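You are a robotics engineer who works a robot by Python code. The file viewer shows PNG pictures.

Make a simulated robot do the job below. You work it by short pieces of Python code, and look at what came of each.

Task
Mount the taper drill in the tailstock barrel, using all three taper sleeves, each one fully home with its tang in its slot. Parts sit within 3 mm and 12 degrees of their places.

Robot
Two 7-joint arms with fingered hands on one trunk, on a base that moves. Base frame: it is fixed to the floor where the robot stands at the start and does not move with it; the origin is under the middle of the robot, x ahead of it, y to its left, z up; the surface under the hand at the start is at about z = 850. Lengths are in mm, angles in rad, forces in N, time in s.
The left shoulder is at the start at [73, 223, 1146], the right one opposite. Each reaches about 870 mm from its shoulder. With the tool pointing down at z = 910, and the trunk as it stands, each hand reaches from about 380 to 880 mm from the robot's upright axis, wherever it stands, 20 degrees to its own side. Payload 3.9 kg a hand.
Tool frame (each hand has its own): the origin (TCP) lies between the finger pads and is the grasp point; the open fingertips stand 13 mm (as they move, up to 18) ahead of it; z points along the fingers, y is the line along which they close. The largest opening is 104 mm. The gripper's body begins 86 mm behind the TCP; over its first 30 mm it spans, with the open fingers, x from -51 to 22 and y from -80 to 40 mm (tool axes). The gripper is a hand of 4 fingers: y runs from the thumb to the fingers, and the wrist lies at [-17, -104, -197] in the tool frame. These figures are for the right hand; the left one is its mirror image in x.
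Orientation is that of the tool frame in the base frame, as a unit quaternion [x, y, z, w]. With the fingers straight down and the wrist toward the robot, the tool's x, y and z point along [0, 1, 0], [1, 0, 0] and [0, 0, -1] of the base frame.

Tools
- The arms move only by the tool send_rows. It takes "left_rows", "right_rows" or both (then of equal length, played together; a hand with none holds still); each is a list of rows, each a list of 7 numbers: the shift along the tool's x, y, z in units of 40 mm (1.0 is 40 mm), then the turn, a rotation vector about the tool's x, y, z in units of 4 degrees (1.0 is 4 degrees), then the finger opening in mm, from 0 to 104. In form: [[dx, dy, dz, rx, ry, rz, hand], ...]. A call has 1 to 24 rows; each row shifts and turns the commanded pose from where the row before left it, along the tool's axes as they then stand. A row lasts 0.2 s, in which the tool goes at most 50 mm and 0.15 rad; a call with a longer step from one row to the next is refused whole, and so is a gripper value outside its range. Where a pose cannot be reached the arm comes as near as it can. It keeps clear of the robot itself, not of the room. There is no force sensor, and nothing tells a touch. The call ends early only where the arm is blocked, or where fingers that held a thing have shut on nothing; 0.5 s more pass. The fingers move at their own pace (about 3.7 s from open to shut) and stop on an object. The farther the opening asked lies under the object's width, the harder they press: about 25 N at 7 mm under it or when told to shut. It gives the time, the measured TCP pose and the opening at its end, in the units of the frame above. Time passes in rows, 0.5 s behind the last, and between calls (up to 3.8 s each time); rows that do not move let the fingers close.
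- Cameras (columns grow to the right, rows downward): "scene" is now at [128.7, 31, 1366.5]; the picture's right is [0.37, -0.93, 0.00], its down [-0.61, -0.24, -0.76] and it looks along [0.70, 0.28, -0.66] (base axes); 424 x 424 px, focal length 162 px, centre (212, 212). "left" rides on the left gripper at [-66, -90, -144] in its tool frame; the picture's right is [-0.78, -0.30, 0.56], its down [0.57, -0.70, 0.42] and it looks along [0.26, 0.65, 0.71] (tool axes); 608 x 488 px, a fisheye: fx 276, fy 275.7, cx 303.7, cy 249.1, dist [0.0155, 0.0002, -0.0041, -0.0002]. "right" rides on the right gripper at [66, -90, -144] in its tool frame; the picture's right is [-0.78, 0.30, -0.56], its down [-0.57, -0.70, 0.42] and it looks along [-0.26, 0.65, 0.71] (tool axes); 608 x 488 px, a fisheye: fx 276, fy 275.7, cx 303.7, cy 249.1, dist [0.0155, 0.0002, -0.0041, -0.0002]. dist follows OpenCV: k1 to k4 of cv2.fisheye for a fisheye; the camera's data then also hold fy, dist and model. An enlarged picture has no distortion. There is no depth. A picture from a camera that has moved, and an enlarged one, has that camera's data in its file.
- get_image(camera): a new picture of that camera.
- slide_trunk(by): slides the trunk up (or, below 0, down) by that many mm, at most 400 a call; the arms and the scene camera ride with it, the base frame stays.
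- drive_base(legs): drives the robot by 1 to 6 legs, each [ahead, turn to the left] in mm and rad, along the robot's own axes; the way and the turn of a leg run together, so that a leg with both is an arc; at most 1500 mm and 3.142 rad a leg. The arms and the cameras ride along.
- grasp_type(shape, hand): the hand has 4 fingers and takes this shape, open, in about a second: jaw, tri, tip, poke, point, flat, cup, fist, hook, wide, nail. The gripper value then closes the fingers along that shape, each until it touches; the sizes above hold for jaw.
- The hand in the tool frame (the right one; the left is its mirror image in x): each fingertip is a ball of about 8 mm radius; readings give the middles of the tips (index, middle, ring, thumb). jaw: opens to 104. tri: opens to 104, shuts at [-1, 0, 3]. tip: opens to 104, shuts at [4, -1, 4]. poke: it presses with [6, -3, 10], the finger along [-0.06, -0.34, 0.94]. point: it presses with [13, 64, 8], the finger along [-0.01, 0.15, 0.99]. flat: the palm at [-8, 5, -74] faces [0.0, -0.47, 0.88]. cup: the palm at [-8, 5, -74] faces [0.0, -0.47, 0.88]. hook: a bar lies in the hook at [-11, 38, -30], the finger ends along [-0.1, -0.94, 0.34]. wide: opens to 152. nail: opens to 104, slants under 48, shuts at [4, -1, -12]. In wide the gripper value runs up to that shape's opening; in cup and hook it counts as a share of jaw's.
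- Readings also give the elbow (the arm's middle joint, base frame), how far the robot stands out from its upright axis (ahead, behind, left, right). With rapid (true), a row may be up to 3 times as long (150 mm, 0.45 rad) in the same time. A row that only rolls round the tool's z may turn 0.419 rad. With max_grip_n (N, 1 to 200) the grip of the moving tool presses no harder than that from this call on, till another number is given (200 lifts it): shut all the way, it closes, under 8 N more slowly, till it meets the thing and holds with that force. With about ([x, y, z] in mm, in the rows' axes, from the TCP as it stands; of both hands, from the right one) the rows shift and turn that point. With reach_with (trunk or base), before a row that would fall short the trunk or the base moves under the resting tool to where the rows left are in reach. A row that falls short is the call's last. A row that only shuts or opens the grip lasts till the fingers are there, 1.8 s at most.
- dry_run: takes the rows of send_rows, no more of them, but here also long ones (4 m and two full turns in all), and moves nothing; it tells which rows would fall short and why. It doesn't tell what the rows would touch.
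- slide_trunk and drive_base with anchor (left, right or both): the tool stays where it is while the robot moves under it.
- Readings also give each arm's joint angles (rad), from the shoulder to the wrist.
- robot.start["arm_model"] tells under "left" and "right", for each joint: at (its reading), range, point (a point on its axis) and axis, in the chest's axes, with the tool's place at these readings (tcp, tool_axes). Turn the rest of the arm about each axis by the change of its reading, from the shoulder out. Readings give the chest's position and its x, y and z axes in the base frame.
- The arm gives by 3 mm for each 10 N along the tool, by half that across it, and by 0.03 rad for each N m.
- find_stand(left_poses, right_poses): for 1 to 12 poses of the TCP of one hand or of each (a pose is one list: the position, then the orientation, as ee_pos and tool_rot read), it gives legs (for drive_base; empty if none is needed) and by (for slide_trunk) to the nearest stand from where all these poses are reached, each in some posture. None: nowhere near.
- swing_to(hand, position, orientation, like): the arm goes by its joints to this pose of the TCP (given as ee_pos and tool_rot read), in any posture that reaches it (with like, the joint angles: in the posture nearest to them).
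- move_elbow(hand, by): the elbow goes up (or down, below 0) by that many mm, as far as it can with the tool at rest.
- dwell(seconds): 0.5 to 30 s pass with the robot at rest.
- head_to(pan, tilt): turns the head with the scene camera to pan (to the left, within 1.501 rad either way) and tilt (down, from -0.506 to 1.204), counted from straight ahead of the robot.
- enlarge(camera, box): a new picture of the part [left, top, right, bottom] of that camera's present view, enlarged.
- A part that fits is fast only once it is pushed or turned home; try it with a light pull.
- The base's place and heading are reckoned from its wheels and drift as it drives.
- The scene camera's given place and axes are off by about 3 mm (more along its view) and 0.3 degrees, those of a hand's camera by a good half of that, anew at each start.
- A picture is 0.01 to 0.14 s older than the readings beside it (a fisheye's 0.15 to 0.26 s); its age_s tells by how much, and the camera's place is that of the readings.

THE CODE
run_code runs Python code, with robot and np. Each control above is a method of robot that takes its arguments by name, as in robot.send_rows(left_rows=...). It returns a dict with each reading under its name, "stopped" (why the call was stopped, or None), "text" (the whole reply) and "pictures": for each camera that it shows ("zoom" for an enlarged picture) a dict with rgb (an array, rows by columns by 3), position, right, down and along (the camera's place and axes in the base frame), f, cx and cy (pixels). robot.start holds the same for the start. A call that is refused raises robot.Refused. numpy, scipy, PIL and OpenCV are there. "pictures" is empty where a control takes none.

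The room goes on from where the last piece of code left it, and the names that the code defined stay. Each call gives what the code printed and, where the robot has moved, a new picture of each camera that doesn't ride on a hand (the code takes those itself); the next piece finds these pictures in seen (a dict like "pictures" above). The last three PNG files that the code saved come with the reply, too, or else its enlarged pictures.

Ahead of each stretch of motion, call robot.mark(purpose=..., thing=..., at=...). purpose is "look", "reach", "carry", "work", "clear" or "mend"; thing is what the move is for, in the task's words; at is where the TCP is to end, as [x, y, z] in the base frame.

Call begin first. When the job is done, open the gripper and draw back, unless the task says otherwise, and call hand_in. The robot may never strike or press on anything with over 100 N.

Request:
begin()

```text
The code runs in /workdir/runs/start0.
clock: 0.0
left_ee_pos: [461.4, 393.1, 1184.1]
left_tool_rot: [0.707, 0.707, 0.0, -0.001]
left_grip_width: 103.6
left_shape: jaw
left_fingertips: [[-13.1, 58.9, 3.0], [10.9, 59.5, 4.4], [35.5, 60.5, -0.9], [0.1, -59.7, 0.9]]
left_joint angles: [0.159, 1.503, 0.581, 2.124, 1.543, -1.688, 0.555]
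left_elbow: [114.6, 510.1, 1147.8]
right_ee_pos: [531.2, -115.2, 1149.4]
right_tool_rot: [0.707, 0.707, 0.0, 0.0]
right_grip_width: 103.8
right_shape: jaw
right_fingertips: [[12.3, 59.2, 3.0], [-12.0, 60.0, 4.2], [-35.8, 58.7, -0.3], [0.1, -60.1, 1.0]]
right_joint angles: [1.326, 1.093, -0.602, 1.829, -1.92, 1.751, -2.267]
right_elbow: [306.5, -414.7, 1190.9]
trunk travel left (down, up): [-598.0, 342.0]
robot x, y, heading: [1.8, -2.4, -0.001]
stands out: [608.0, 235.0, 580.0, 490.0]
chest position: [-0.4, -0.4, 1145.1]
chest axes: [[1.0, 0.0, -0.0002], [0.0, 1.0, -0.0001], [0.0002, 0.0001, 1.0]]
head pan, tilt: [0.375, 0.716]
at 0 s; pictures: scene
```

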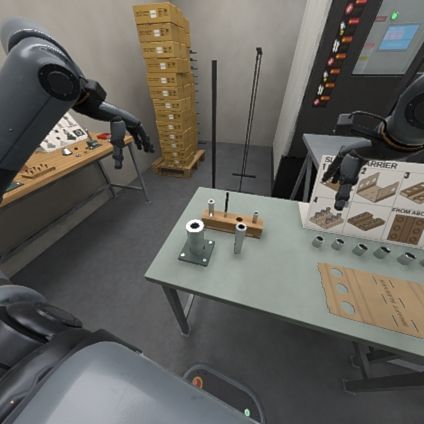

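```python
import json
print(robot.start.keys())
print(robot.start['text'])
print({k:v for k,v in robot.start['pictures']['scene'].items() if k!='rgb'})
print(robot.start['arm_model'])
from PIL import Image
def save(p,name,scale=1):
    im=Image.fromarray(np.asarray(p['rgb']).astype(np.uint8))
    if scale!=1: im=im.resize((int(im.width*scale),int(im.height*scale)),Image.LANCZOS)
    im.save(name)
z=robot.enlarge(camera='scene',box=[165,180,275,290])
print(z['text'])
p=z['pictures']['zoom'];print({k:v for k,v in p.items() if k!='rgb'},p['rgb'].shape)
save(p,'a.png',2)
```

```text
dict_keys(['stopped', 'text', 'clock', 'left_ee_pos', 'left_tool_rot', 'left_grip_width', 'left_shape', 'left_fingertips', 'left_joint angles', 'left_elbow', 'right_ee_pos', 'right_tool_rot', 'right_grip_width', 'right_shape', 'right_fingertips', 'right_joint angles', 'right_elbow', 'trunk travel left (down, up)', 'robot x, y, heading', 'stands out', 'chest position', 'chest axes', 'head pan, tilt', 'pictures', 'arm_model'])
clock: 0.0
left_ee_pos: [461.4, 393.1, 1184.1]
left_tool_rot: [0.707, 0.707, 0.0, -0.001]
left_grip_width: 103.6
left_shape: jaw
left_fingertips: [[-13.1, 58.9, 3.0], [10.9, 59.5, 4.4], [35.5, 60.5, -0.9], [0.1, -59.7, 0.9]]
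left_joint angles: [0.159, 1.503, 0.581, 2.124, 1.543, -1.688, 0.555]
left_elbow: [114.6, 510.1, 1147.8]
right_ee_pos: [531.2, -115.2, 1149.4]
right_tool_rot: [0.707, 0.707, 0.0, 0.0]
right_grip_width: 103.8
right_shape: jaw
right_fingertips: [[12.3, 59.2, 3.0], [-12.0, 60.0, 4.2], [-35.8, 58.7, -0.3], [0.1, -60.1, 1.0]]
right_joint angles: [1.326, 1.093, -0.602, 1.829, -1.92, 1.751, -2.267]
right_elbow: [306.5, -414.7, 1190.9]
trunk travel left (down, up): [-598.0, 342.0]
robot x, y, heading: [1.8, -2.4, -0.001]
stands out: [608.0, 235.0, 580.0, 490.0]
chest position: [-0.4, -0.4, 1145.1]
chest axes: [[1.0, 0.0, -0.0002], [0.0, 1.0, -0.0001], [0.0002, 0.0001, 1.0]]
head pan, tilt: [0.375, 0.716]
{'position': array([ 128.7,   31. , 1366.5]), 'right': array([ 0.3666, -0.9304,  0.    ]), 'down': array([-0.61  , -0.2404, -0.7551]), 'along': array([ 0.7025,  0.2768, -0.6556]), 'f': 162.3, 'cx': 212.0, 'cy': 212.0, 'age_s': 0.042}
{'left': {'at': [0.1583, 1.5029, 0.58154, 2.12354, 1.54305, -1.68826, 0.55432], 'range': [[-1.15192, 2.96706], [-0.40143, 2.56563], [-2.56563, 2.56563], [0.03491, 2.51327], [-2.86234, 2.86234], [-2.00713, 2.00713], [-3.00197, 3.00197]], 'point': [[69.8, 153.4, 0.1], [73.1, 222.9, 0.3], [78.0, 309.3, -5.2], [111.6, 511.0, 1.9], [190.5, 479.2, 76.3], [356.3, 410.4, 235.3], [389.4, 410.4, 191.4]], 'axis': [[0.0, -0.9553, -0.2956], [0.9875, -0.0466, 0.1507], [-0.0567, -0.9964, 0.0635], [0.6655, -0.0852, -0.7416], [-0.6036, 0.523, -0.6018], [-0.4204, -0.8501, -0.3171], [-0.6019, -0.0001, 0.7985]], 'slides': [False, False, False, False, False, False, False], 'tcp': [460.8, 393.6, 38.8], 'tool_axes': [[0.0002, 1.0, 0.0003], [1.0, -0.0002, 0.0002], [0.0002, 0.0003, -1.0]]}, 'right': {'at': [1.32628, 1.09258, -0.60196, 1.82963, -1.91969, 1.75004, -2.26753],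 'range': [[-1.15192, 2.96706], [-0.40143, 2.56563], [-2.56563, 2.56563], [0.03491, 2.51327], [-2.86234, 2.86234], [-2.00713, 2.00713], [-3.00197, 3.00197]], 'point': [[69.8, -153.6, 0.1], [89.7, -218.5, 14.9], [148.8, -281.9, 19.1], [304.3, -412.3, 45.4], [371.7, -346.6, 108.0], [425.9, -132.2, 200.7], [459.0, -132.2, 156.8]], 'axis': [[0.0, -0.9554, 0.2954], [-0.242, -0.2867, -0.927], [0.6811, -0.7306, 0.0482], [-0.4326, -0.3485, 0.8315], [0.3967, 0.7546, 0.5227], [-0.613, 0.6416, -0.4611], [0.6016, 0.0007, -0.7988]], 'slides': [False, False, False, False, False, False, False], 'tcp': [530.3, -115.3, 4.1], 'tool_axes': [[-0.0005, 1.0, 0.0005], [1.0, 0.0005, -0.0003], [-0.0003, 0.0005, -1.0]]}}
3.85 times; it has an f, cx and cy of its own
{'position': array([ 128.7,   31. , 1366.5]), 'right': array([ 0.3666, -0.9304,  0.    ]), 'down': array([-0.61  , -0.2404, -0.7551]), 'along': array([ 0.7025,  0.2768, -0.6556]), 'f': 625.6, 'cx': 181.2, 'cy': 123.3, 'age_s': 0.042} (424, 424, 3)
at 0 s; pictures: a.png
```

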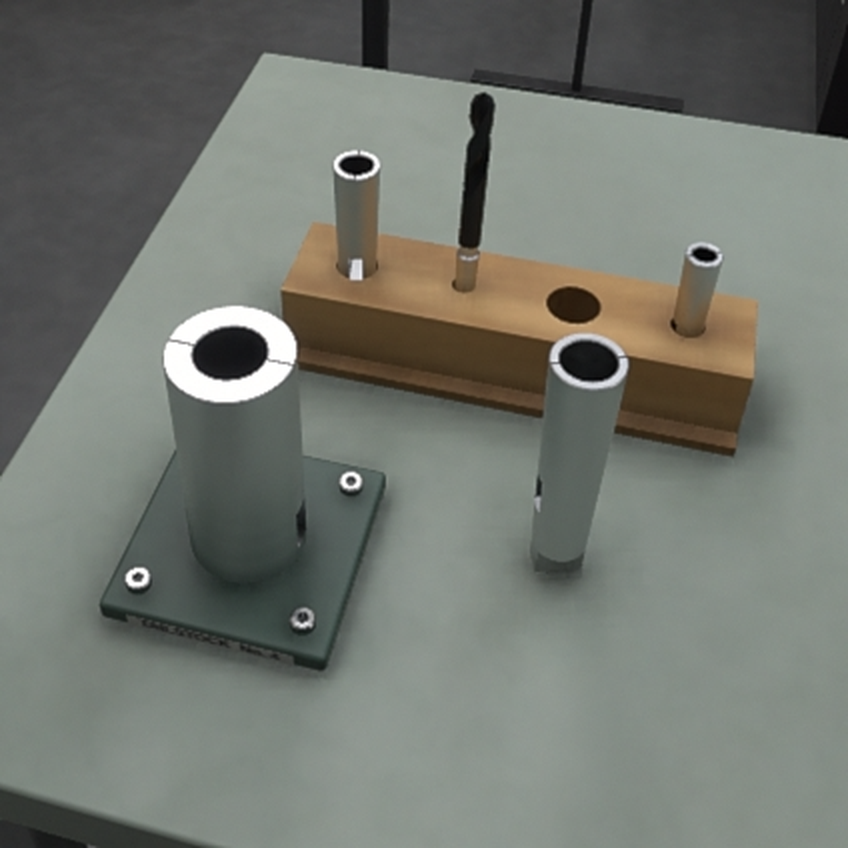

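```python
def zoom(cam,box,name=None,scale=2):
    z=robot.enlarge(camera=cam,box=[float(b) for b in box]); p=z['pictures']['zoom']
    if name: save(p,name,scale)
    return p
Z={}
Z['barrel']=zoom('scene',[174,214,226,266],'a.png')
Z['big']=zoom('scene',[221,219,259,257],'b.png')
Z['rack']=zoom('scene',[197,187,241,231],'c.png')
for k,p in Z.items(): print(k,p['f'],p['cx'],p['cy'],p['rgb'].shape)
```

```text
barrel 1323.4 309.8 -16.3 (424, 424, 3)
big 1810.9 -100.4 -78.1 (424, 424, 3)
rack 1564.0 144.5 240.9 (424, 424, 3)
at 0 s; pictures: a.png, b.png, c.png
```

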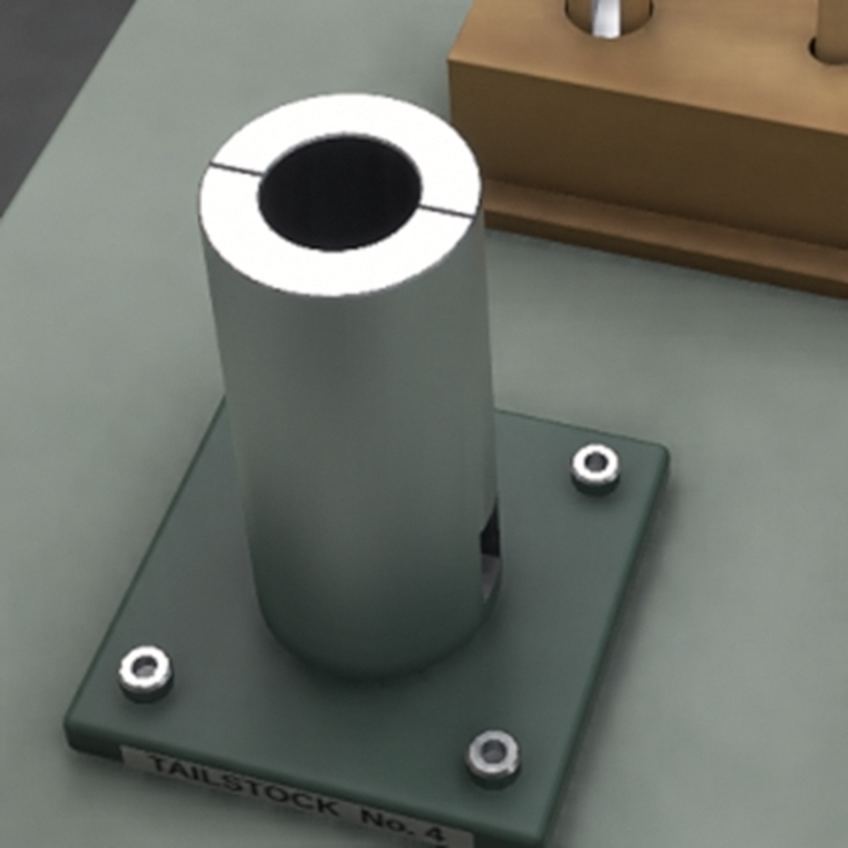

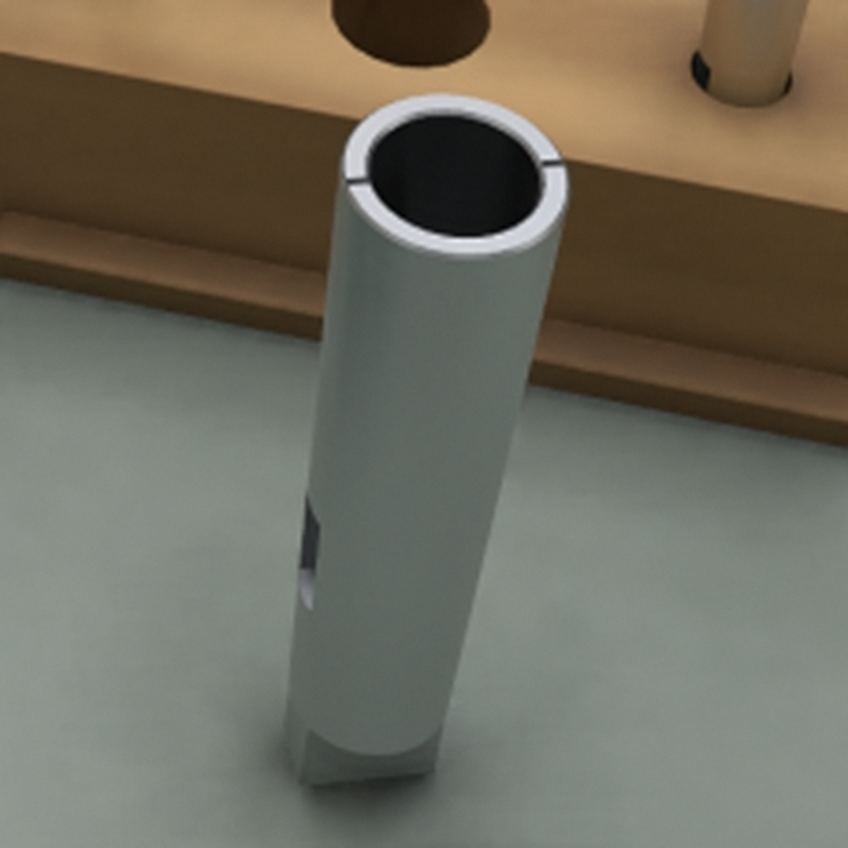

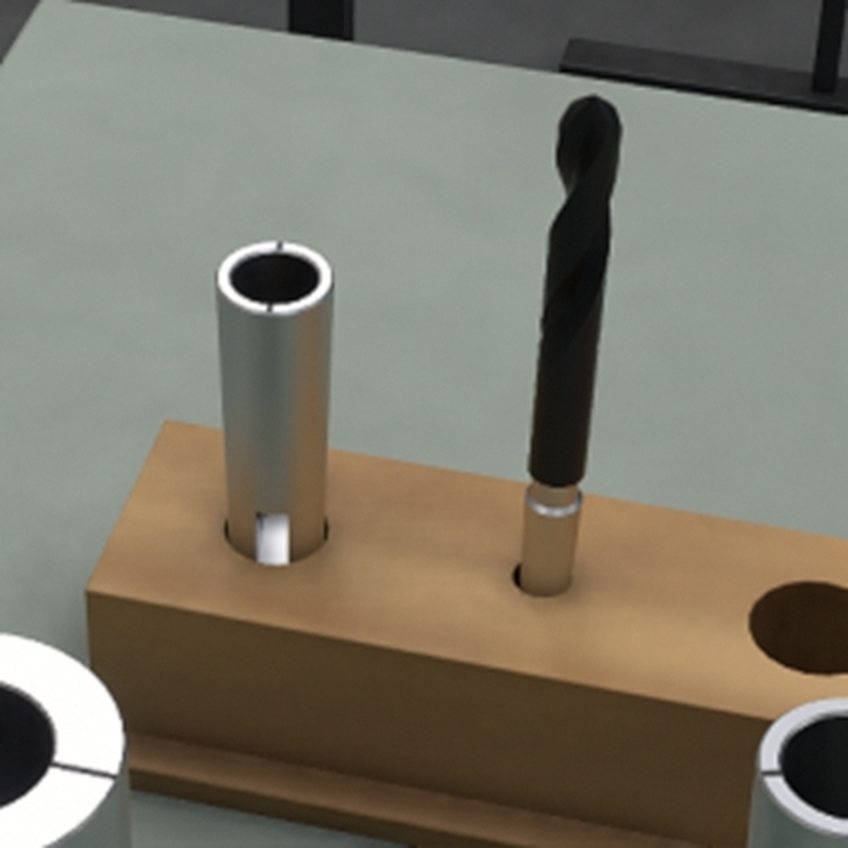

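```python
Z['small']=zoom('scene',[242,205,270,233],'a.png')
H0={}
for c,n in (('left','b.png'),('right','c.png')):
    r=robot.get_image(camera=c); p=r['pictures'][c]; H0[c]=p
    print({k:v for k,v in p.items() if k!='rgb'})
    save(p,n,1.6)
```

```text
{'position': array([ 370.9,  327.6, 1328.4]), 'right': array([-0.2974, -0.7748, -0.5578]), 'down': array([-0.6999,  0.5743, -0.4246]), 'along': array([ 0.6494,  0.2641, -0.7132]), 'f': 276.0, 'cx': 303.7, 'cy': 249.1, 'fy': 275.7, 'dist': array([ 0.0155,  0.0002, -0.0041, -0.0002]), 'model': 'fisheye', 'age_s': 0.211}
{'position': array([ 441.4,  -47.8, 1293.3]), 'right': array([ 0.2967, -0.7763,  0.5563]), 'down': array([-0.7011, -0.5725, -0.4252]), 'along': array([ 0.6485, -0.2638, -0.7141]), 'f': 276.0, 'cx': 303.7, 'cy': 249.1, 'fy': 275.7, 'dist': array([ 0.0155,  0.0002, -0.0041, -0.0002]), 'model': 'fisheye', 'age_s': 0.173}
at 0 s; pictures: a.png, b.png, c.png
```

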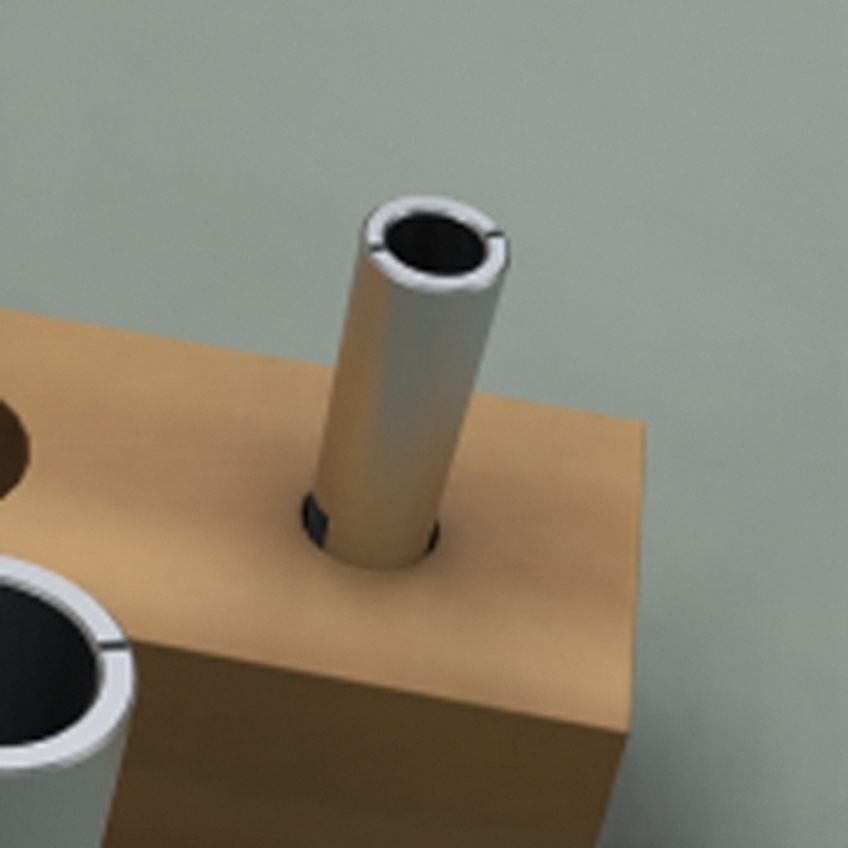

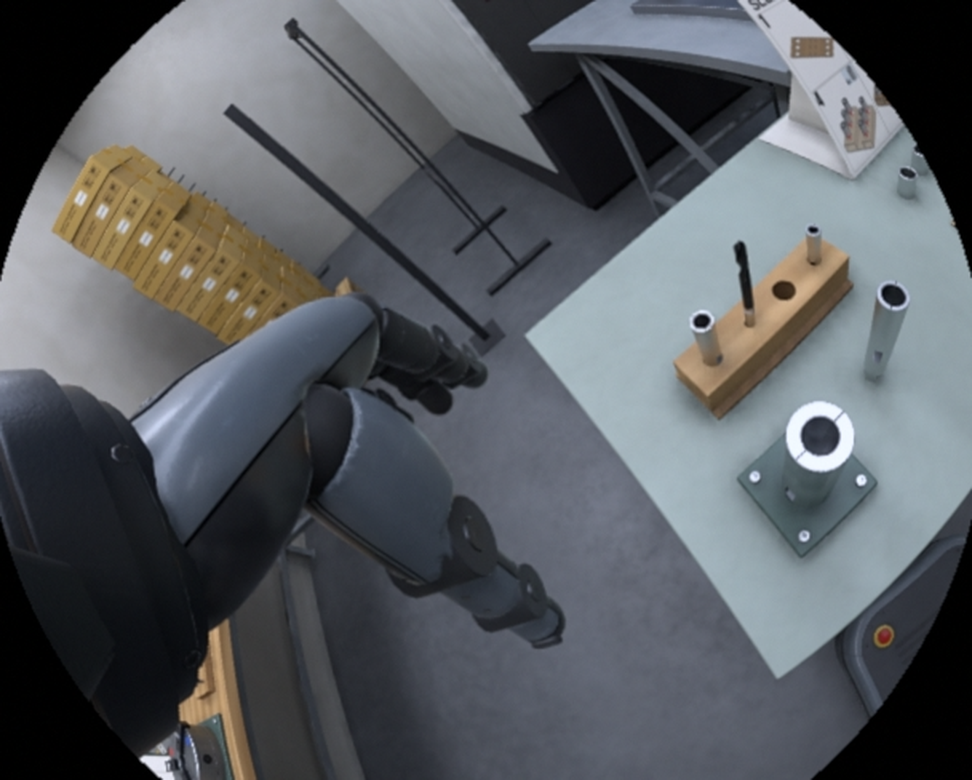

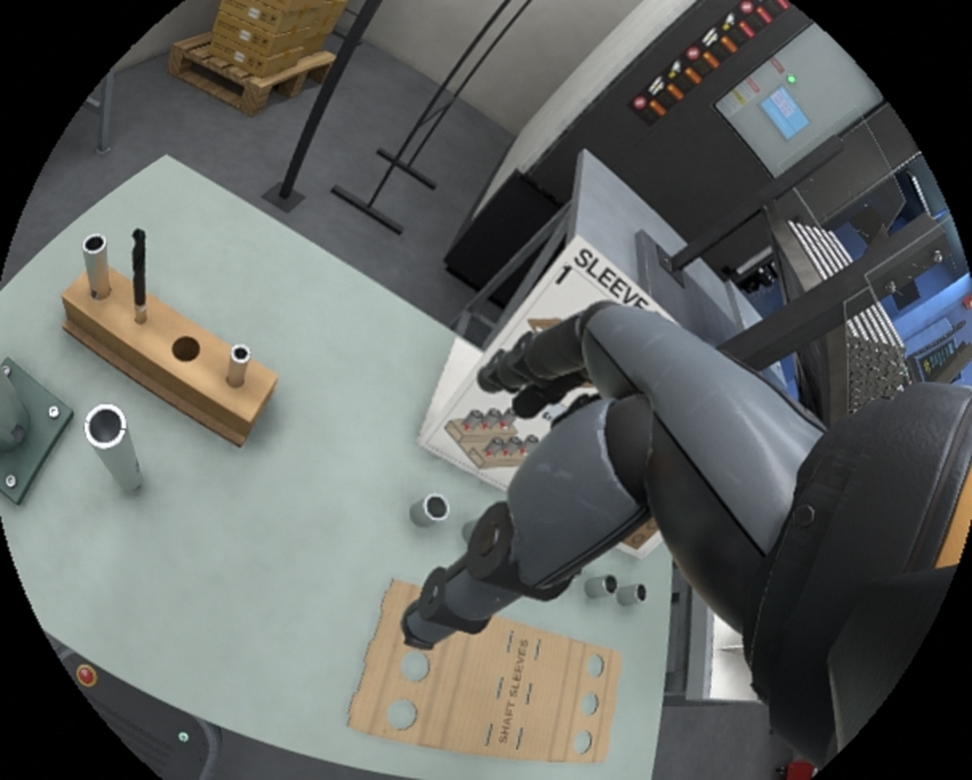

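```python
import cv2
from scipy.spatial.transform import Rotation as Rot
from scipy.optimize import least_squares
def camR(p):
    M=np.array([p['right'],p['down'],p['along']],float)
    u,s,vt=np.linalg.svd(M); return u@vt
def proj(p,X):
    X=np.atleast_2d(X).astype(float); c=(X-p['position'])@camR(p).T
    if p.get('model')=='fisheye':
        r=np.hypot(c[:,0],c[:,1]); th=np.arctan2(r,c[:,2]); k=p['dist']
        td=th*(1+k[0]*th**2+k[1]*th**4+k[2]*th**6+k[3]*th**8)
        return np.c_[p['cx']+p['f']*td*c[:,0]/r,p['cy']+p['fy']*td*c[:,1]/r]
    return np.c_[p['cx']+p['f']*c[:,0]/c[:,2],p['cy']+p.get('fy',p['f'])*c[:,1]/c[:,2]]
def ray(p,uv):
    x=(uv[0]-p['cx'])/p['f']; y=(uv[1]-p['cy'])/p.get('fy',p['f'])
    if p.get('model')=='fisheye':
        td=np.hypot(x,y); th=td;k=p['dist']
        for _ in range(20): th=td/(1+k[0]*th**2+k[1]*th**4+k[2]*th**6+k[3]*th**8)
        d=np.array([np.sin(th)*x/td,np.sin(th)*y/td,np.cos(th)])
    else:
        d=np.array([x,y,1.]); d/=np.linalg.norm(d)
    return camR(p).T@d
def tri(obs):
    A=np.zeros((3,3));b=np.zeros(3)
    for p,uv in obs:
        d=ray(p,uv);M=np.eye(3)-np.outer(d,d);A+=M;b+=M@p['position']
    X=np.linalg.solve(A,b)
    res=[np.linalg.norm(np.cross(X-p['position'],ray(p,uv))) for p,uv in obs]
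    return X,np.round(res,2)
def onz(p,uv,z):
    d=ray(p,uv);return p['position']+d*(z-p['position'][2])/d[2]
s=1.6
P={}
P['barrel']=tri([(Z['barrel'],(340/2,193/2)),(H0['left'],(820/s,436/s))])
P['big']=tri([(Z['big'],(455/2,173/2)),(H0['left'],(893/s,295/s)),(H0['right'],(106/s,426/s))])
P['mid']=tri([(Z['rack'],(275/2,277/2)),(H0['left'],(702/s,321/s)),(H0['right'],(94/s,244/s))])
P['small']=tri([(Z['small'],(436/2,243/2)),(H0['left'],(813/s,232/s)),(H0['right'],(240/s,353/s))])
P['drill']=tri([(Z['rack'],(592/2,100/2)),(H0['left'],(739/s,243/s)),(H0['right'],(138/s,231/s))])
for k,v in P.items(): print(k,v)
def zoom_at(cam,X,half_px,name=None,scale=2,p=None):
    if p is None: p=robot.get_image(camera=cam)['pictures'][cam]
    u,v=proj(p,X)[0]; h,w=p['rgb'].shape[:2]
    u=np.clip(u,half_px,w-half_px);v=np.clip(v,half_px,h-half_px)
    return zoom(cam,[round(u-half_px),round(v-half_px),round(u+half_px),round(v+half_px)],name,scale)
a=zoom_at('left',P['barrel'][0]-[0,0,50],55,'a.png',1.5)
b=zoom_at('left',P['drill'][0]-[0,0,80],65,'b.png',1.5)
c=zoom_at('right',P['drill'][0]-[0,0,80],65,'c.png',1.5)
print({k:v for k,v in a.items() if k!='rgb'},a['rgb'].shape)
```

```text
barrel (array([451.74224886, 219.35982602, 984.95270635]), array([1.12, 1.12]))
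big (array([497.57522497,  77.83666932, 990.15944026]), array([2.39, 1.58, 1.51]))
mid (array([610.06133014, 225.58047888, 970.57260032]), array([2.06, 1.67, 2.56]))
small (array([628.42277932,  47.50110544, 950.1210752 ]), array([4.3 , 2.43, 2.33]))
drill (array([ 614.73304082,  162.25923383, 1026.58380538]), array([2.86, 1.76, 2.81]))
{'position': array([ 370.9,  327.6, 1328.4]), 'right': array([-0.2974, -0.7748, -0.5578]), 'down': array([-0.6999,  0.5743, -0.4246]), 'along': array([ 0.6494,  0.2641, -0.7132]), 'f': 733.9, 'cx': -442.9, 'cy': 156.5, 'age_s': 0.211} (608, 608, 3)
at 0 s; pictures: a.png, b.png, c.png
```

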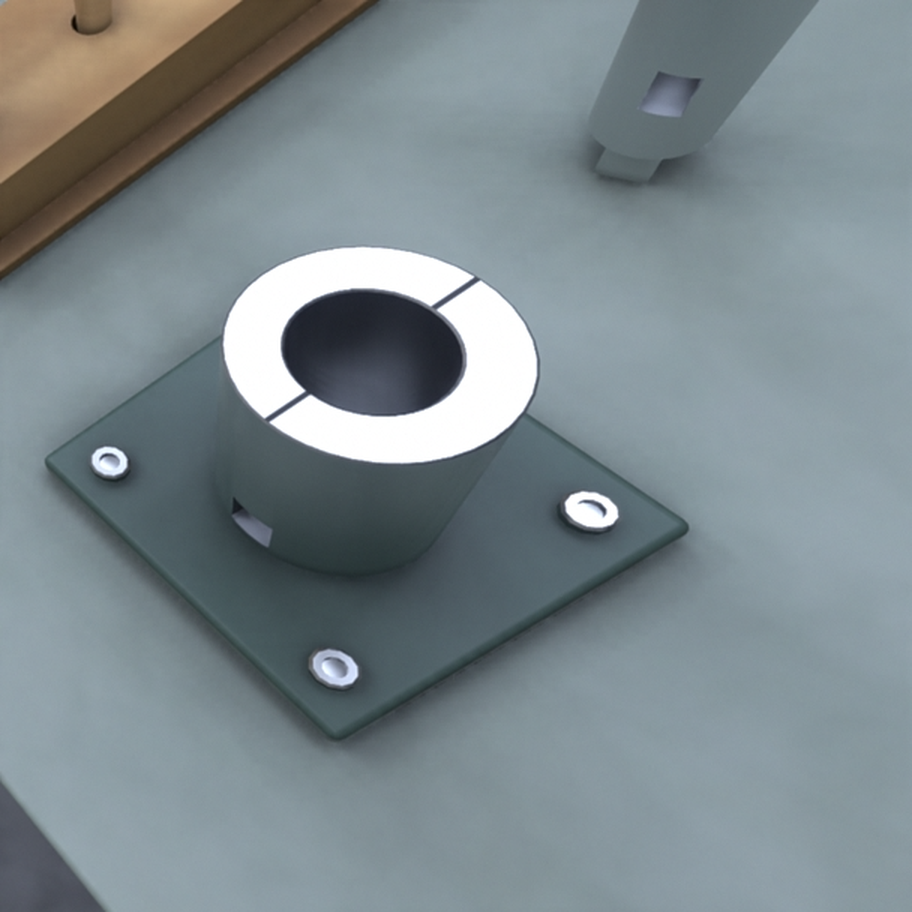

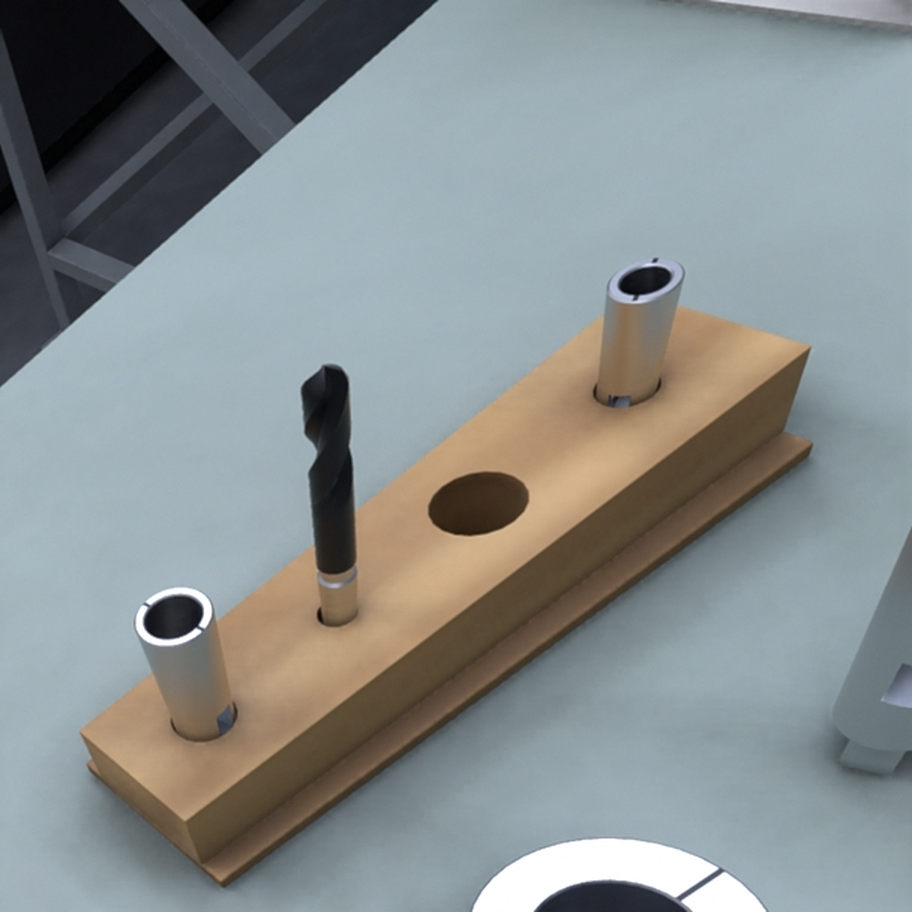

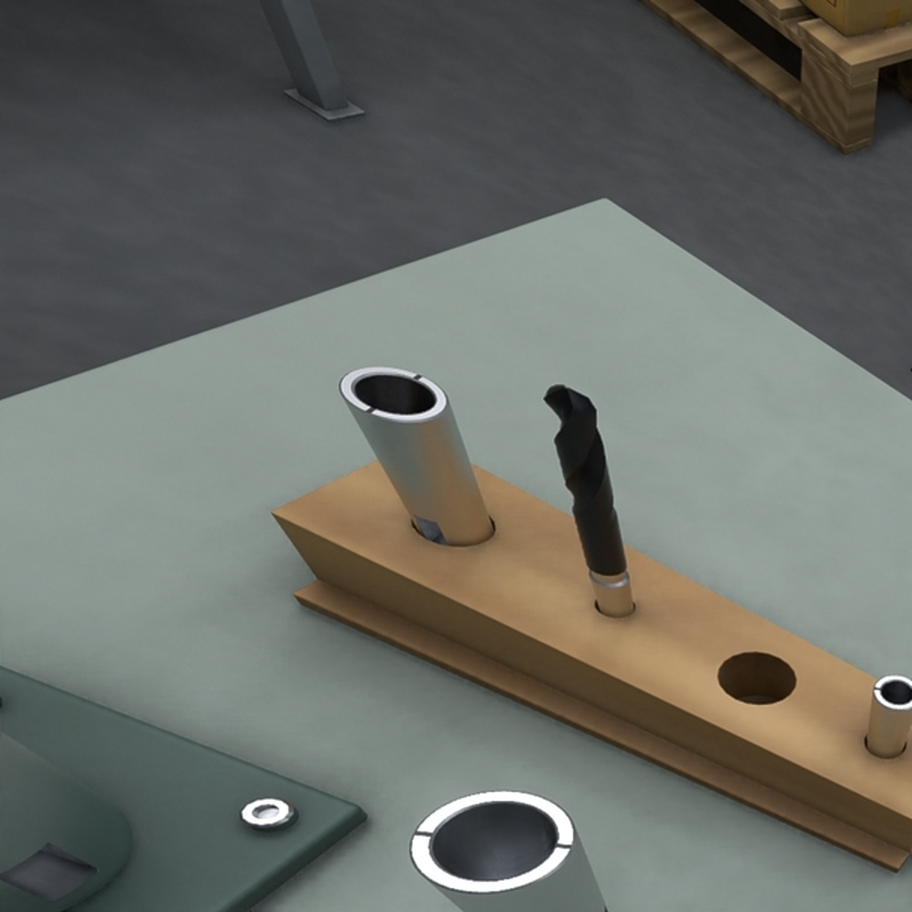

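```python
from scipy.ndimage import map_coordinates, gaussian_filter1d
from PIL import ImageDraw
PO=0.5 # pixel centre convention: pixel i covers [i,i+1)
def samp(p,X,gray=True):
    uv=proj(p,X.reshape(-1,3))-PO
    im=p['rgb'].astype(float)
    if gray: return map_coordinates(im.mean(2),[uv[:,1],uv[:,0]],order=1,mode='nearest').reshape(X.shape[:-1])
    return np.stack([map_coordinates(im[...,k],[uv[:,1],uv[:,0]],order=3,mode='constant') for k in range(3)],-1).reshape(X.shape[:-1]+(3,))
def ortho(p,C,half,n=300):
    g=(np.arange(n)+.5)/n*2*half-half
    X=np.zeros((n,n,3));X[...,0]=C[0]-g[:,None];X[...,1]=C[1]-g[None,:];X[...,2]=C[2]
    return np.clip(samp(p,X,False),0,255).astype(np.uint8)
def zoom_obj(cam,X,half_mm,p=None,minpx=12):
    if p is None: p=robot.get_image(camera=cam)['pictures'][cam]
    X=np.array(X,float)
    pts=np.array([X+half_mm*np.array(d) for d in [(1,0,0),(-1,0,0),(0,1,0),(0,-1,0),(.7,.7,0),(.7,-.7,0),(-.7,.7,0),(-.7,-.7,0),(0,0,1),(0,0,-1)]])
    uv=proj(p,pts);c=proj(p,X)[0];h=max(np.abs(uv-c).max(),minpx)
    return zoom_at(cam,X,h,p=p)
cur={c:robot.get_image(camera=c)['pictures'][c] for c in('scene','left','right')}
Rout={'barrel':28,'big':16.2,'mid':12.4,'small':9.3}
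V0={}
rows=[]
for k in Rout:
    row=[]
    for c in cur:
        if k=='barrel' and c=='right': row.append(np.zeros((300,300,3),np.uint8));continue
        V0[k,c]=zoom_obj(c,P[k][0],Rout[k]*1.4+5,cur[c])
        row.append(ortho(V0[k,c],P[k][0],Rout[k]*1.2+5))
    rows.append(np.hstack(row))
Image.fromarray(np.vstack(rows)).save('a.png')
```

```text
at 0 s; pictures: a.png
```

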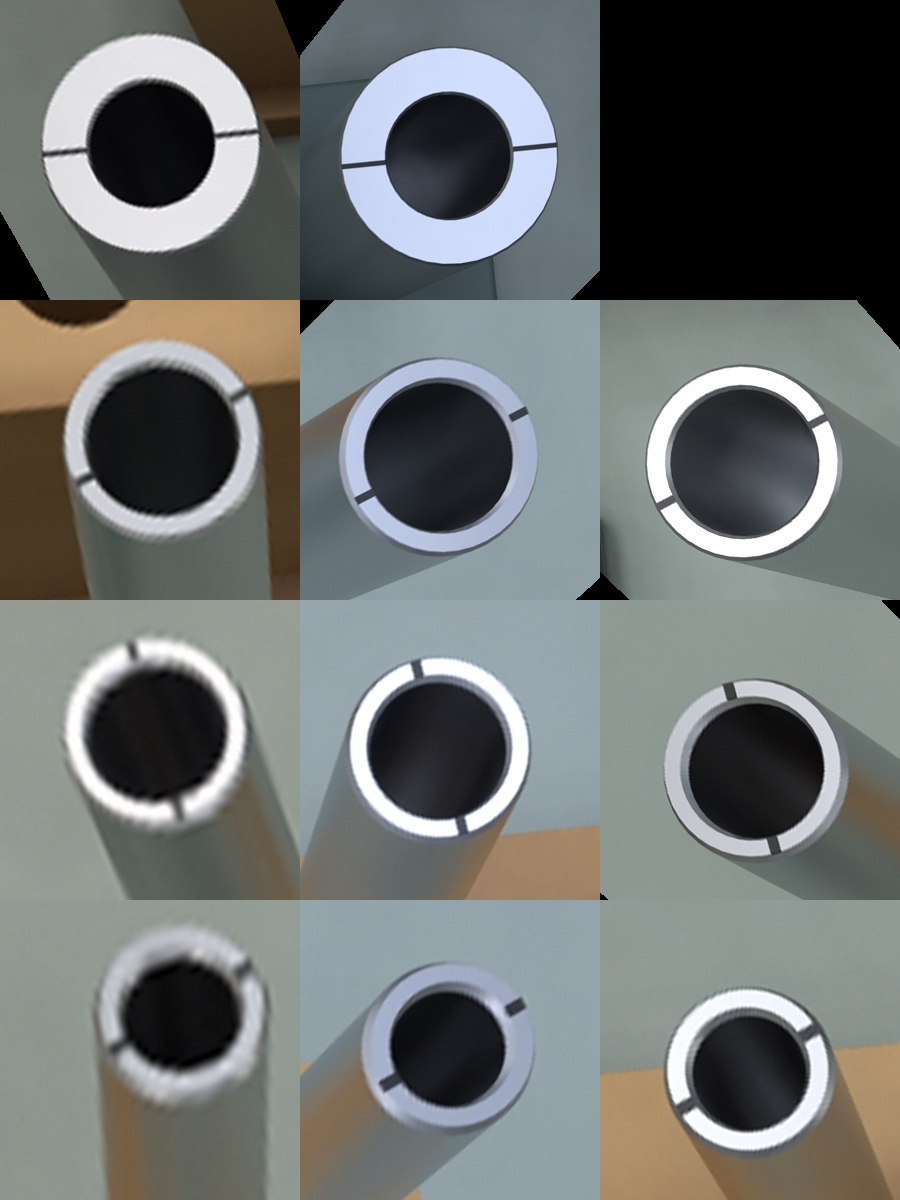

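```python
np.set_printoptions(precision=2,suppress=True,linewidth=160)
def Rdown(yaw):  # yaw deg: azimuth of the tool's y
    return Rot.from_euler('z',yaw,degrees=True).as_matrix()@np.array([[0,1,0],[1,0,0],[0,0,-1.]])
AM=robot.start['arm_model']['left']
def fk(q,chest=np.array([-0.4,-0.4,1145.1])):
    R=np.eye(3);t=np.zeros(3);pts=[]
    for i in range(7):
        a=np.array(AM['axis'][i]);p=np.array(AM['point'][i]);Ri=Rot.from_rotvec(a/np.linalg.norm(a)*(q[i]-AM['at'][i])).as_matrix()
        pts.append(R@p+t+chest)
        t=R@(p-Ri@p)+t;R=R@Ri
    return R@np.array(AM['tcp'])+t+chest,R@np.array(AM['tool_axes']).T,np.array(pts)
lo,hi=np.array(AM['range']).T
def ik(X,R,q0,dz=0):
    ch=np.array([-0.4,-0.4,1145.1+dz])
    def f(q):
        x,r,_=fk(q,ch);return np.r_[(x-X),300*Rot.from_matrix(r@R.T).as_rotvec(),0.3*(q-q0),1.0*((q-(lo+hi)/2)/((hi-lo)/2))**6]
    s=least_squares(f,q0,bounds=(lo,hi));return s.x,np.linalg.norm(s.fun[:6])
q0=np.array(AM['at'])
for X in ([452,219,1000],[452,219,1140],[452,219,1190],[497,78,990],[610,225,970],[628,47,950],[615,162,1000]):
    out=[]
    for yaw in (-100,-80,-60,-40,-20,0,20,40):
        q,e=ik(np.array(X,float),Rdown(yaw),q0);m=np.minimum(q-lo,hi-q)
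        out.append(f"{yaw}:e{e:.0f} m{m.min():.2f}(j{m.argmin()+1})")
    print(X,*out)
```

```text
[452, 219, 1000] -100:e0 m0.43(j6) -80:e0 m0.31(j4) -60:e0 m0.17(j4) -40:e0 m0.09(j4) -20:e0 m0.00(j4) 0:e9 m0.00(j4) 20:e14 m0.00(j4) 40:e13 m0.00(j4)
[452, 219, 1140] -100:e0 m0.29(j6) -80:e0 m0.41(j6) -60:e0 m0.33(j4) -40:e0 m0.21(j4) -20:e0 m0.17(j4) 0:e0 m0.12(j4) 20:e0 m0.12(j4) 40:e0 m0.18(j4)
[452, 219, 1190] -100:e0 m0.23(j6) -80:e0 m0.35(j6) -60:e0 m0.43(j4) -40:e0 m0.30(j4) -20:e0 m0.21(j4) 0:e0 m0.23(j4) 20:e0 m0.23(j4) 40:e0 m0.14(j4)
[497, 78, 990] -100:e0 m0.48(j6) -80:e0 m0.40(j4) -60:e0 m0.27(j4) -40:e0 m0.18(j4) -20:e0 m0.14(j4) 0:e0 m0.13(j4) 20:e22 m0.00(j1) 40:e50 m0.00(j2)
[610, 225, 970] -100:e0 m0.35(j6) -80:e0 m0.47(j6) -60:e0 m0.59(j6) -40:e0 m0.63(j4) -20:e0 m0.53(j4) 0:e0 m0.49(j4) 20:e0 m0.43(j6) 40:e0 m0.32(j6)
[628, 47, 950] -100:e0 m0.45(j6) -80:e0 m0.57(j6) -60:e0 m0.65(j6) -40:e0 m0.67(j6) -20:e0 m0.59(j6) 0:e0 m0.47(j6) 20:e0 m0.36(j6) 40:e0 m0.32(j6)
[615, 162, 1000] -100:e0 m0.37(j6) -80:e0 m0.48(j6) -60:e0 m0.58(j6) -40:e0 m0.62(j4) -20:e0 m0.54(j4) 0:e0 m0.49(j6) 20:e0 m0.38(j6) 40:e0 m0.31(j6)
at 0 s; pictures: none, as the robot has not moved
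```

```python
def edge_along(p,pts,dirs,w,step=0.05,sig=0.15,sign=0):
    s=np.arange(-w,w+1e-9,step)
    X=pts[:,None,:]+dirs[:,None,:]*s[None,:,None]
    uv=proj(p,X.reshape(-1,3))-PO; im=p['rgb'].astype(float)
    I=np.stack([map_coordinates(im[...,k],[uv[:,1],uv[:,0]],order=1,mode='nearest').reshape(X.shape[:2]) for k in range(3)],-1)
    G=gaussian_filter1d(I,sig/step,axis=1,order=1)
    g=np.linalg.norm(G,axis=2) if sign==0 else sign*G.mean(2)
    j=g.argmax(1);return pts+dirs*s[j][:,None],g.max(1)/step
def fit_rim(p,C,ri,ro,n=np.array([0,0,1.]),w0=4,sig=0.2,amask=None):
    C=np.array(C,float); e1=np.cross([0,1,0],n);e1/=np.linalg.norm(e1);e2=np.cross(n,e1)
    v=C-p['position'];az=np.arctan2(v@e2,v@e1)
    def D(a): return np.outer(np.cos(a),e1)+np.outer(np.sin(a),e2)
    # coarse: dark hole
    for w in (w0,w0/2):
        a=np.linspace(0,2*np.pi,72,endpoint=False)
        if amask is not None:a=a[amask(np.degrees(a))]
        E,g=edge_along(p,C+ri*D(a),D(a),w,sig=.4,sign=1)
        s=least_squares(lambda x:np.linalg.norm(E-C-x[0]*e1-x[1]*e2,axis=1)-x[2],[0,0,ri],loss='cauchy',f_scale=.3);C=C+s.x[0]*e1+s.x[1]*e2
    for w in (1.2,.6):
        ao=az+np.radians(np.linspace(-75,75,50));ai=az+np.pi+np.radians(np.linspace(-60,60,40))
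        if amask is not None: ao=ao[amask(np.degrees(ao))];ai=ai[amask(np.degrees(ai))]
        Eo,_=edge_along(p,C+ro*D(ao),D(ao),w,sig=sig);Ei,_=edge_along(p,C+ri*D(ai),D(ai),w,sig=sig,sign=1)
        def f(x):
            c=C+x[0]*e1+x[1]*e2
            return np.r_[np.linalg.norm(Eo-c,axis=1)-ro*x[2],np.linalg.norm(Ei-c,axis=1)-ri*x[2]]
        s=least_squares(f,[0,0,1],loss='cauchy',f_scale=.1);C=C+s.x[0]*e1+s.x[1]*e2
    sc=s.x[2]
    a=np.radians(np.arange(0,360,.25));rm=np.linspace(ri+.35*(ro-ri),ri+.65*(ro-ri),5)*sc
    I=np.mean([samp(p,C+r*D(a)) for r in rm],0)
    I=gaussian_filter1d(I,np.degrees(.35/rm[2])/.25,mode='wrap')-gaussian_filter1d(I,np.degrees(1.5/rm[2])/.25,mode='wrap')
    j=(I[:720]+I[720:]).argmin();m=[]
    for k in (j,j+720):
        idx=np.arange(k-30,k+31);m.append(idx[I[idx%1440].argmin()]*.25)
    return dict(C=C,sc=sc,ang=(m[0]+m[1]-180)/2,m=m,rms=np.median(np.abs(s.fun)))
def show_rim(p,r,ri,ro,n=300):
    half=ro*1.3;im=Image.fromarray(ortho(p,r['C'],half,n));d=ImageDraw.Draw(im);k=n/2/half
    for rr in (ri,ro):
        for a in np.radians(np.arange(0,360,8)): d.point((n/2+k*rr*r['sc']*np.cos(a),n/2+k*rr*r['sc']*np.sin(a)),fill=(255,0,0))
    a=np.radians(r['ang']);d.line([(n/2-k*ri*.9*np.sin(a),n/2-k*ri*.9*np.cos(a)),(n/2+k*ri*.9*np.sin(a),n/2+k*ri*.9*np.cos(a))],fill=(0,255,0))
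    return np.array(im)
RR={'barrel':(16.4,27.7),'big':(12.6,15.6),'mid':(9.6,11.7),'small':(6.8,8.7)}
F0={};rows=[]
for k in RR:
    row=[]
    for c in cur:
        if (k,c) not in V0: row.append(np.zeros((300,300,3),np.uint8));continue
        r=fit_rim(V0[k,c],P[k][0],*RR[k],w0=5);F0[k,c]=r;print(k,c,r);row.append(show_rim(V0[k,c],r,*RR[k]))
    rows.append(np.hstack(row))
Image.fromarray(np.vstack(rows)).save('a.png')
def side(p,C,halfw,z0,z1,res=6,n=np.array([0,0,1.])):
    C=np.array(C,float);v=C-p['position'];r=np.cross(v,n);r/=np.linalg.norm(r)
    us=np.arange(-halfw,halfw,1/res)+.5/res;zs=np.arange(z1,z0,-1/res)-.5/res
    X=C+us[None,:,None]*r+(zs[:,None,None]-C[2])*n
    return np.clip(samp(p,X,False),0,255).astype(np.uint8)
row=[]
for c in cur:
    V0['drill',c]=zoom_obj(c,[615,163,962],75,cur[c]);row.append(side(V0['drill',c],[615,163,962],20,885,1035,7))
Image.fromarray(np.hstack(row)).save('b.png')
```

```text
barrel scene {'C': array([453.41, 219.13, 984.95]), 'sc': np.float64(1.0070307787437898), 'ang': np.float64(96.25), 'm': [np.float64(96.0), np.float64(276.5)], 'rms': np.float64(0.026024413567386162)}
barrel left {'C': array([450.16, 219.63, 984.95]), 'sc': np.float64(1.0032771653357324), 'ang': np.float64(95.875), 'm': [np.float64(95.75), np.float64(276.0)], 'rms': np.float64(0.025009734082308555)}
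big scene {'C': array([499.54,  75.93, 990.16]), 'sc': np.float64(1.009574507668654), 'ang': np.float64(118.5), 'm': [np.float64(118.25), np.float64(298.75)], 'rms': np.float64(0.03177183148336482)}
big left {'C': array([496.64,  79.26, 990.16]), 'sc': np.float64(1.0018125750401767), 'ang': np.float64(118.25), 'm': [np.float64(118.25), np.float64(298.25)], 'rms': np.float64(0.024313521499218282)}
big right {'C': array([495.6 ,  79.06, 990.16]), 'sc': np.float64(0.9946062159922305), 'ang': np.float64(118.25), 'm': [np.float64(118.0), np.float64(298.5)], 'rms': np.float64(0.010541019989290135)}
mid scene {'C': array([612.78, 224.9 , 970.57]), 'sc': np.float64(1.0089484727581235), 'ang': np.float64(16.125), 'm': [np.float64(16.0), np.float64(196.25)], 'rms': np.float64(0.03006357256760861)}
mid left {'C': array([610.43, 226.97, 970.57]), 'sc': np.float64(1.005414323092572), 'ang': np.float64(15.875), 'm': [np.float64(16.0), np.float64(195.75)], 'rms': np.float64(0.01189162659277887)}
mid right {'C': array([607.64, 225.27, 970.57]), 'sc': np.float64(0.9931312757692674), 'ang': np.float64(15.875), 'm': [np.float64(16.0), np.float64(195.75)], 'rms': np.float64(0.024172631226816677)}
small scene {'C': array([632.89,  44.09, 950.12]), 'sc': np.float64(1.0023904775016077), 'ang': np.float64(121.25), 'm': [np.float64(121.0), np.float64(301.5)], 'rms': np.float64(0.0440537183712828)}
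small left {'C': array([628.96,  47.22, 950.12]), 'sc': np.float64(0.9947834954709038), 'ang': np.float64(120.875), 'm': [np.float64(120.75), np.float64(301.0)], 'rms': np.float64(0.03910774817622764)}
small right {'C': array([626.31,  47.75, 950.12]), 'sc': np.float64(0.989391389187708), 'ang': np.float64(120.875), 'm': [np.float64(121.0), np.float64(300.75)], 'rms': np.float64(0.024668593037423747)}
at 0 s; pictures: a.png, b.png
```

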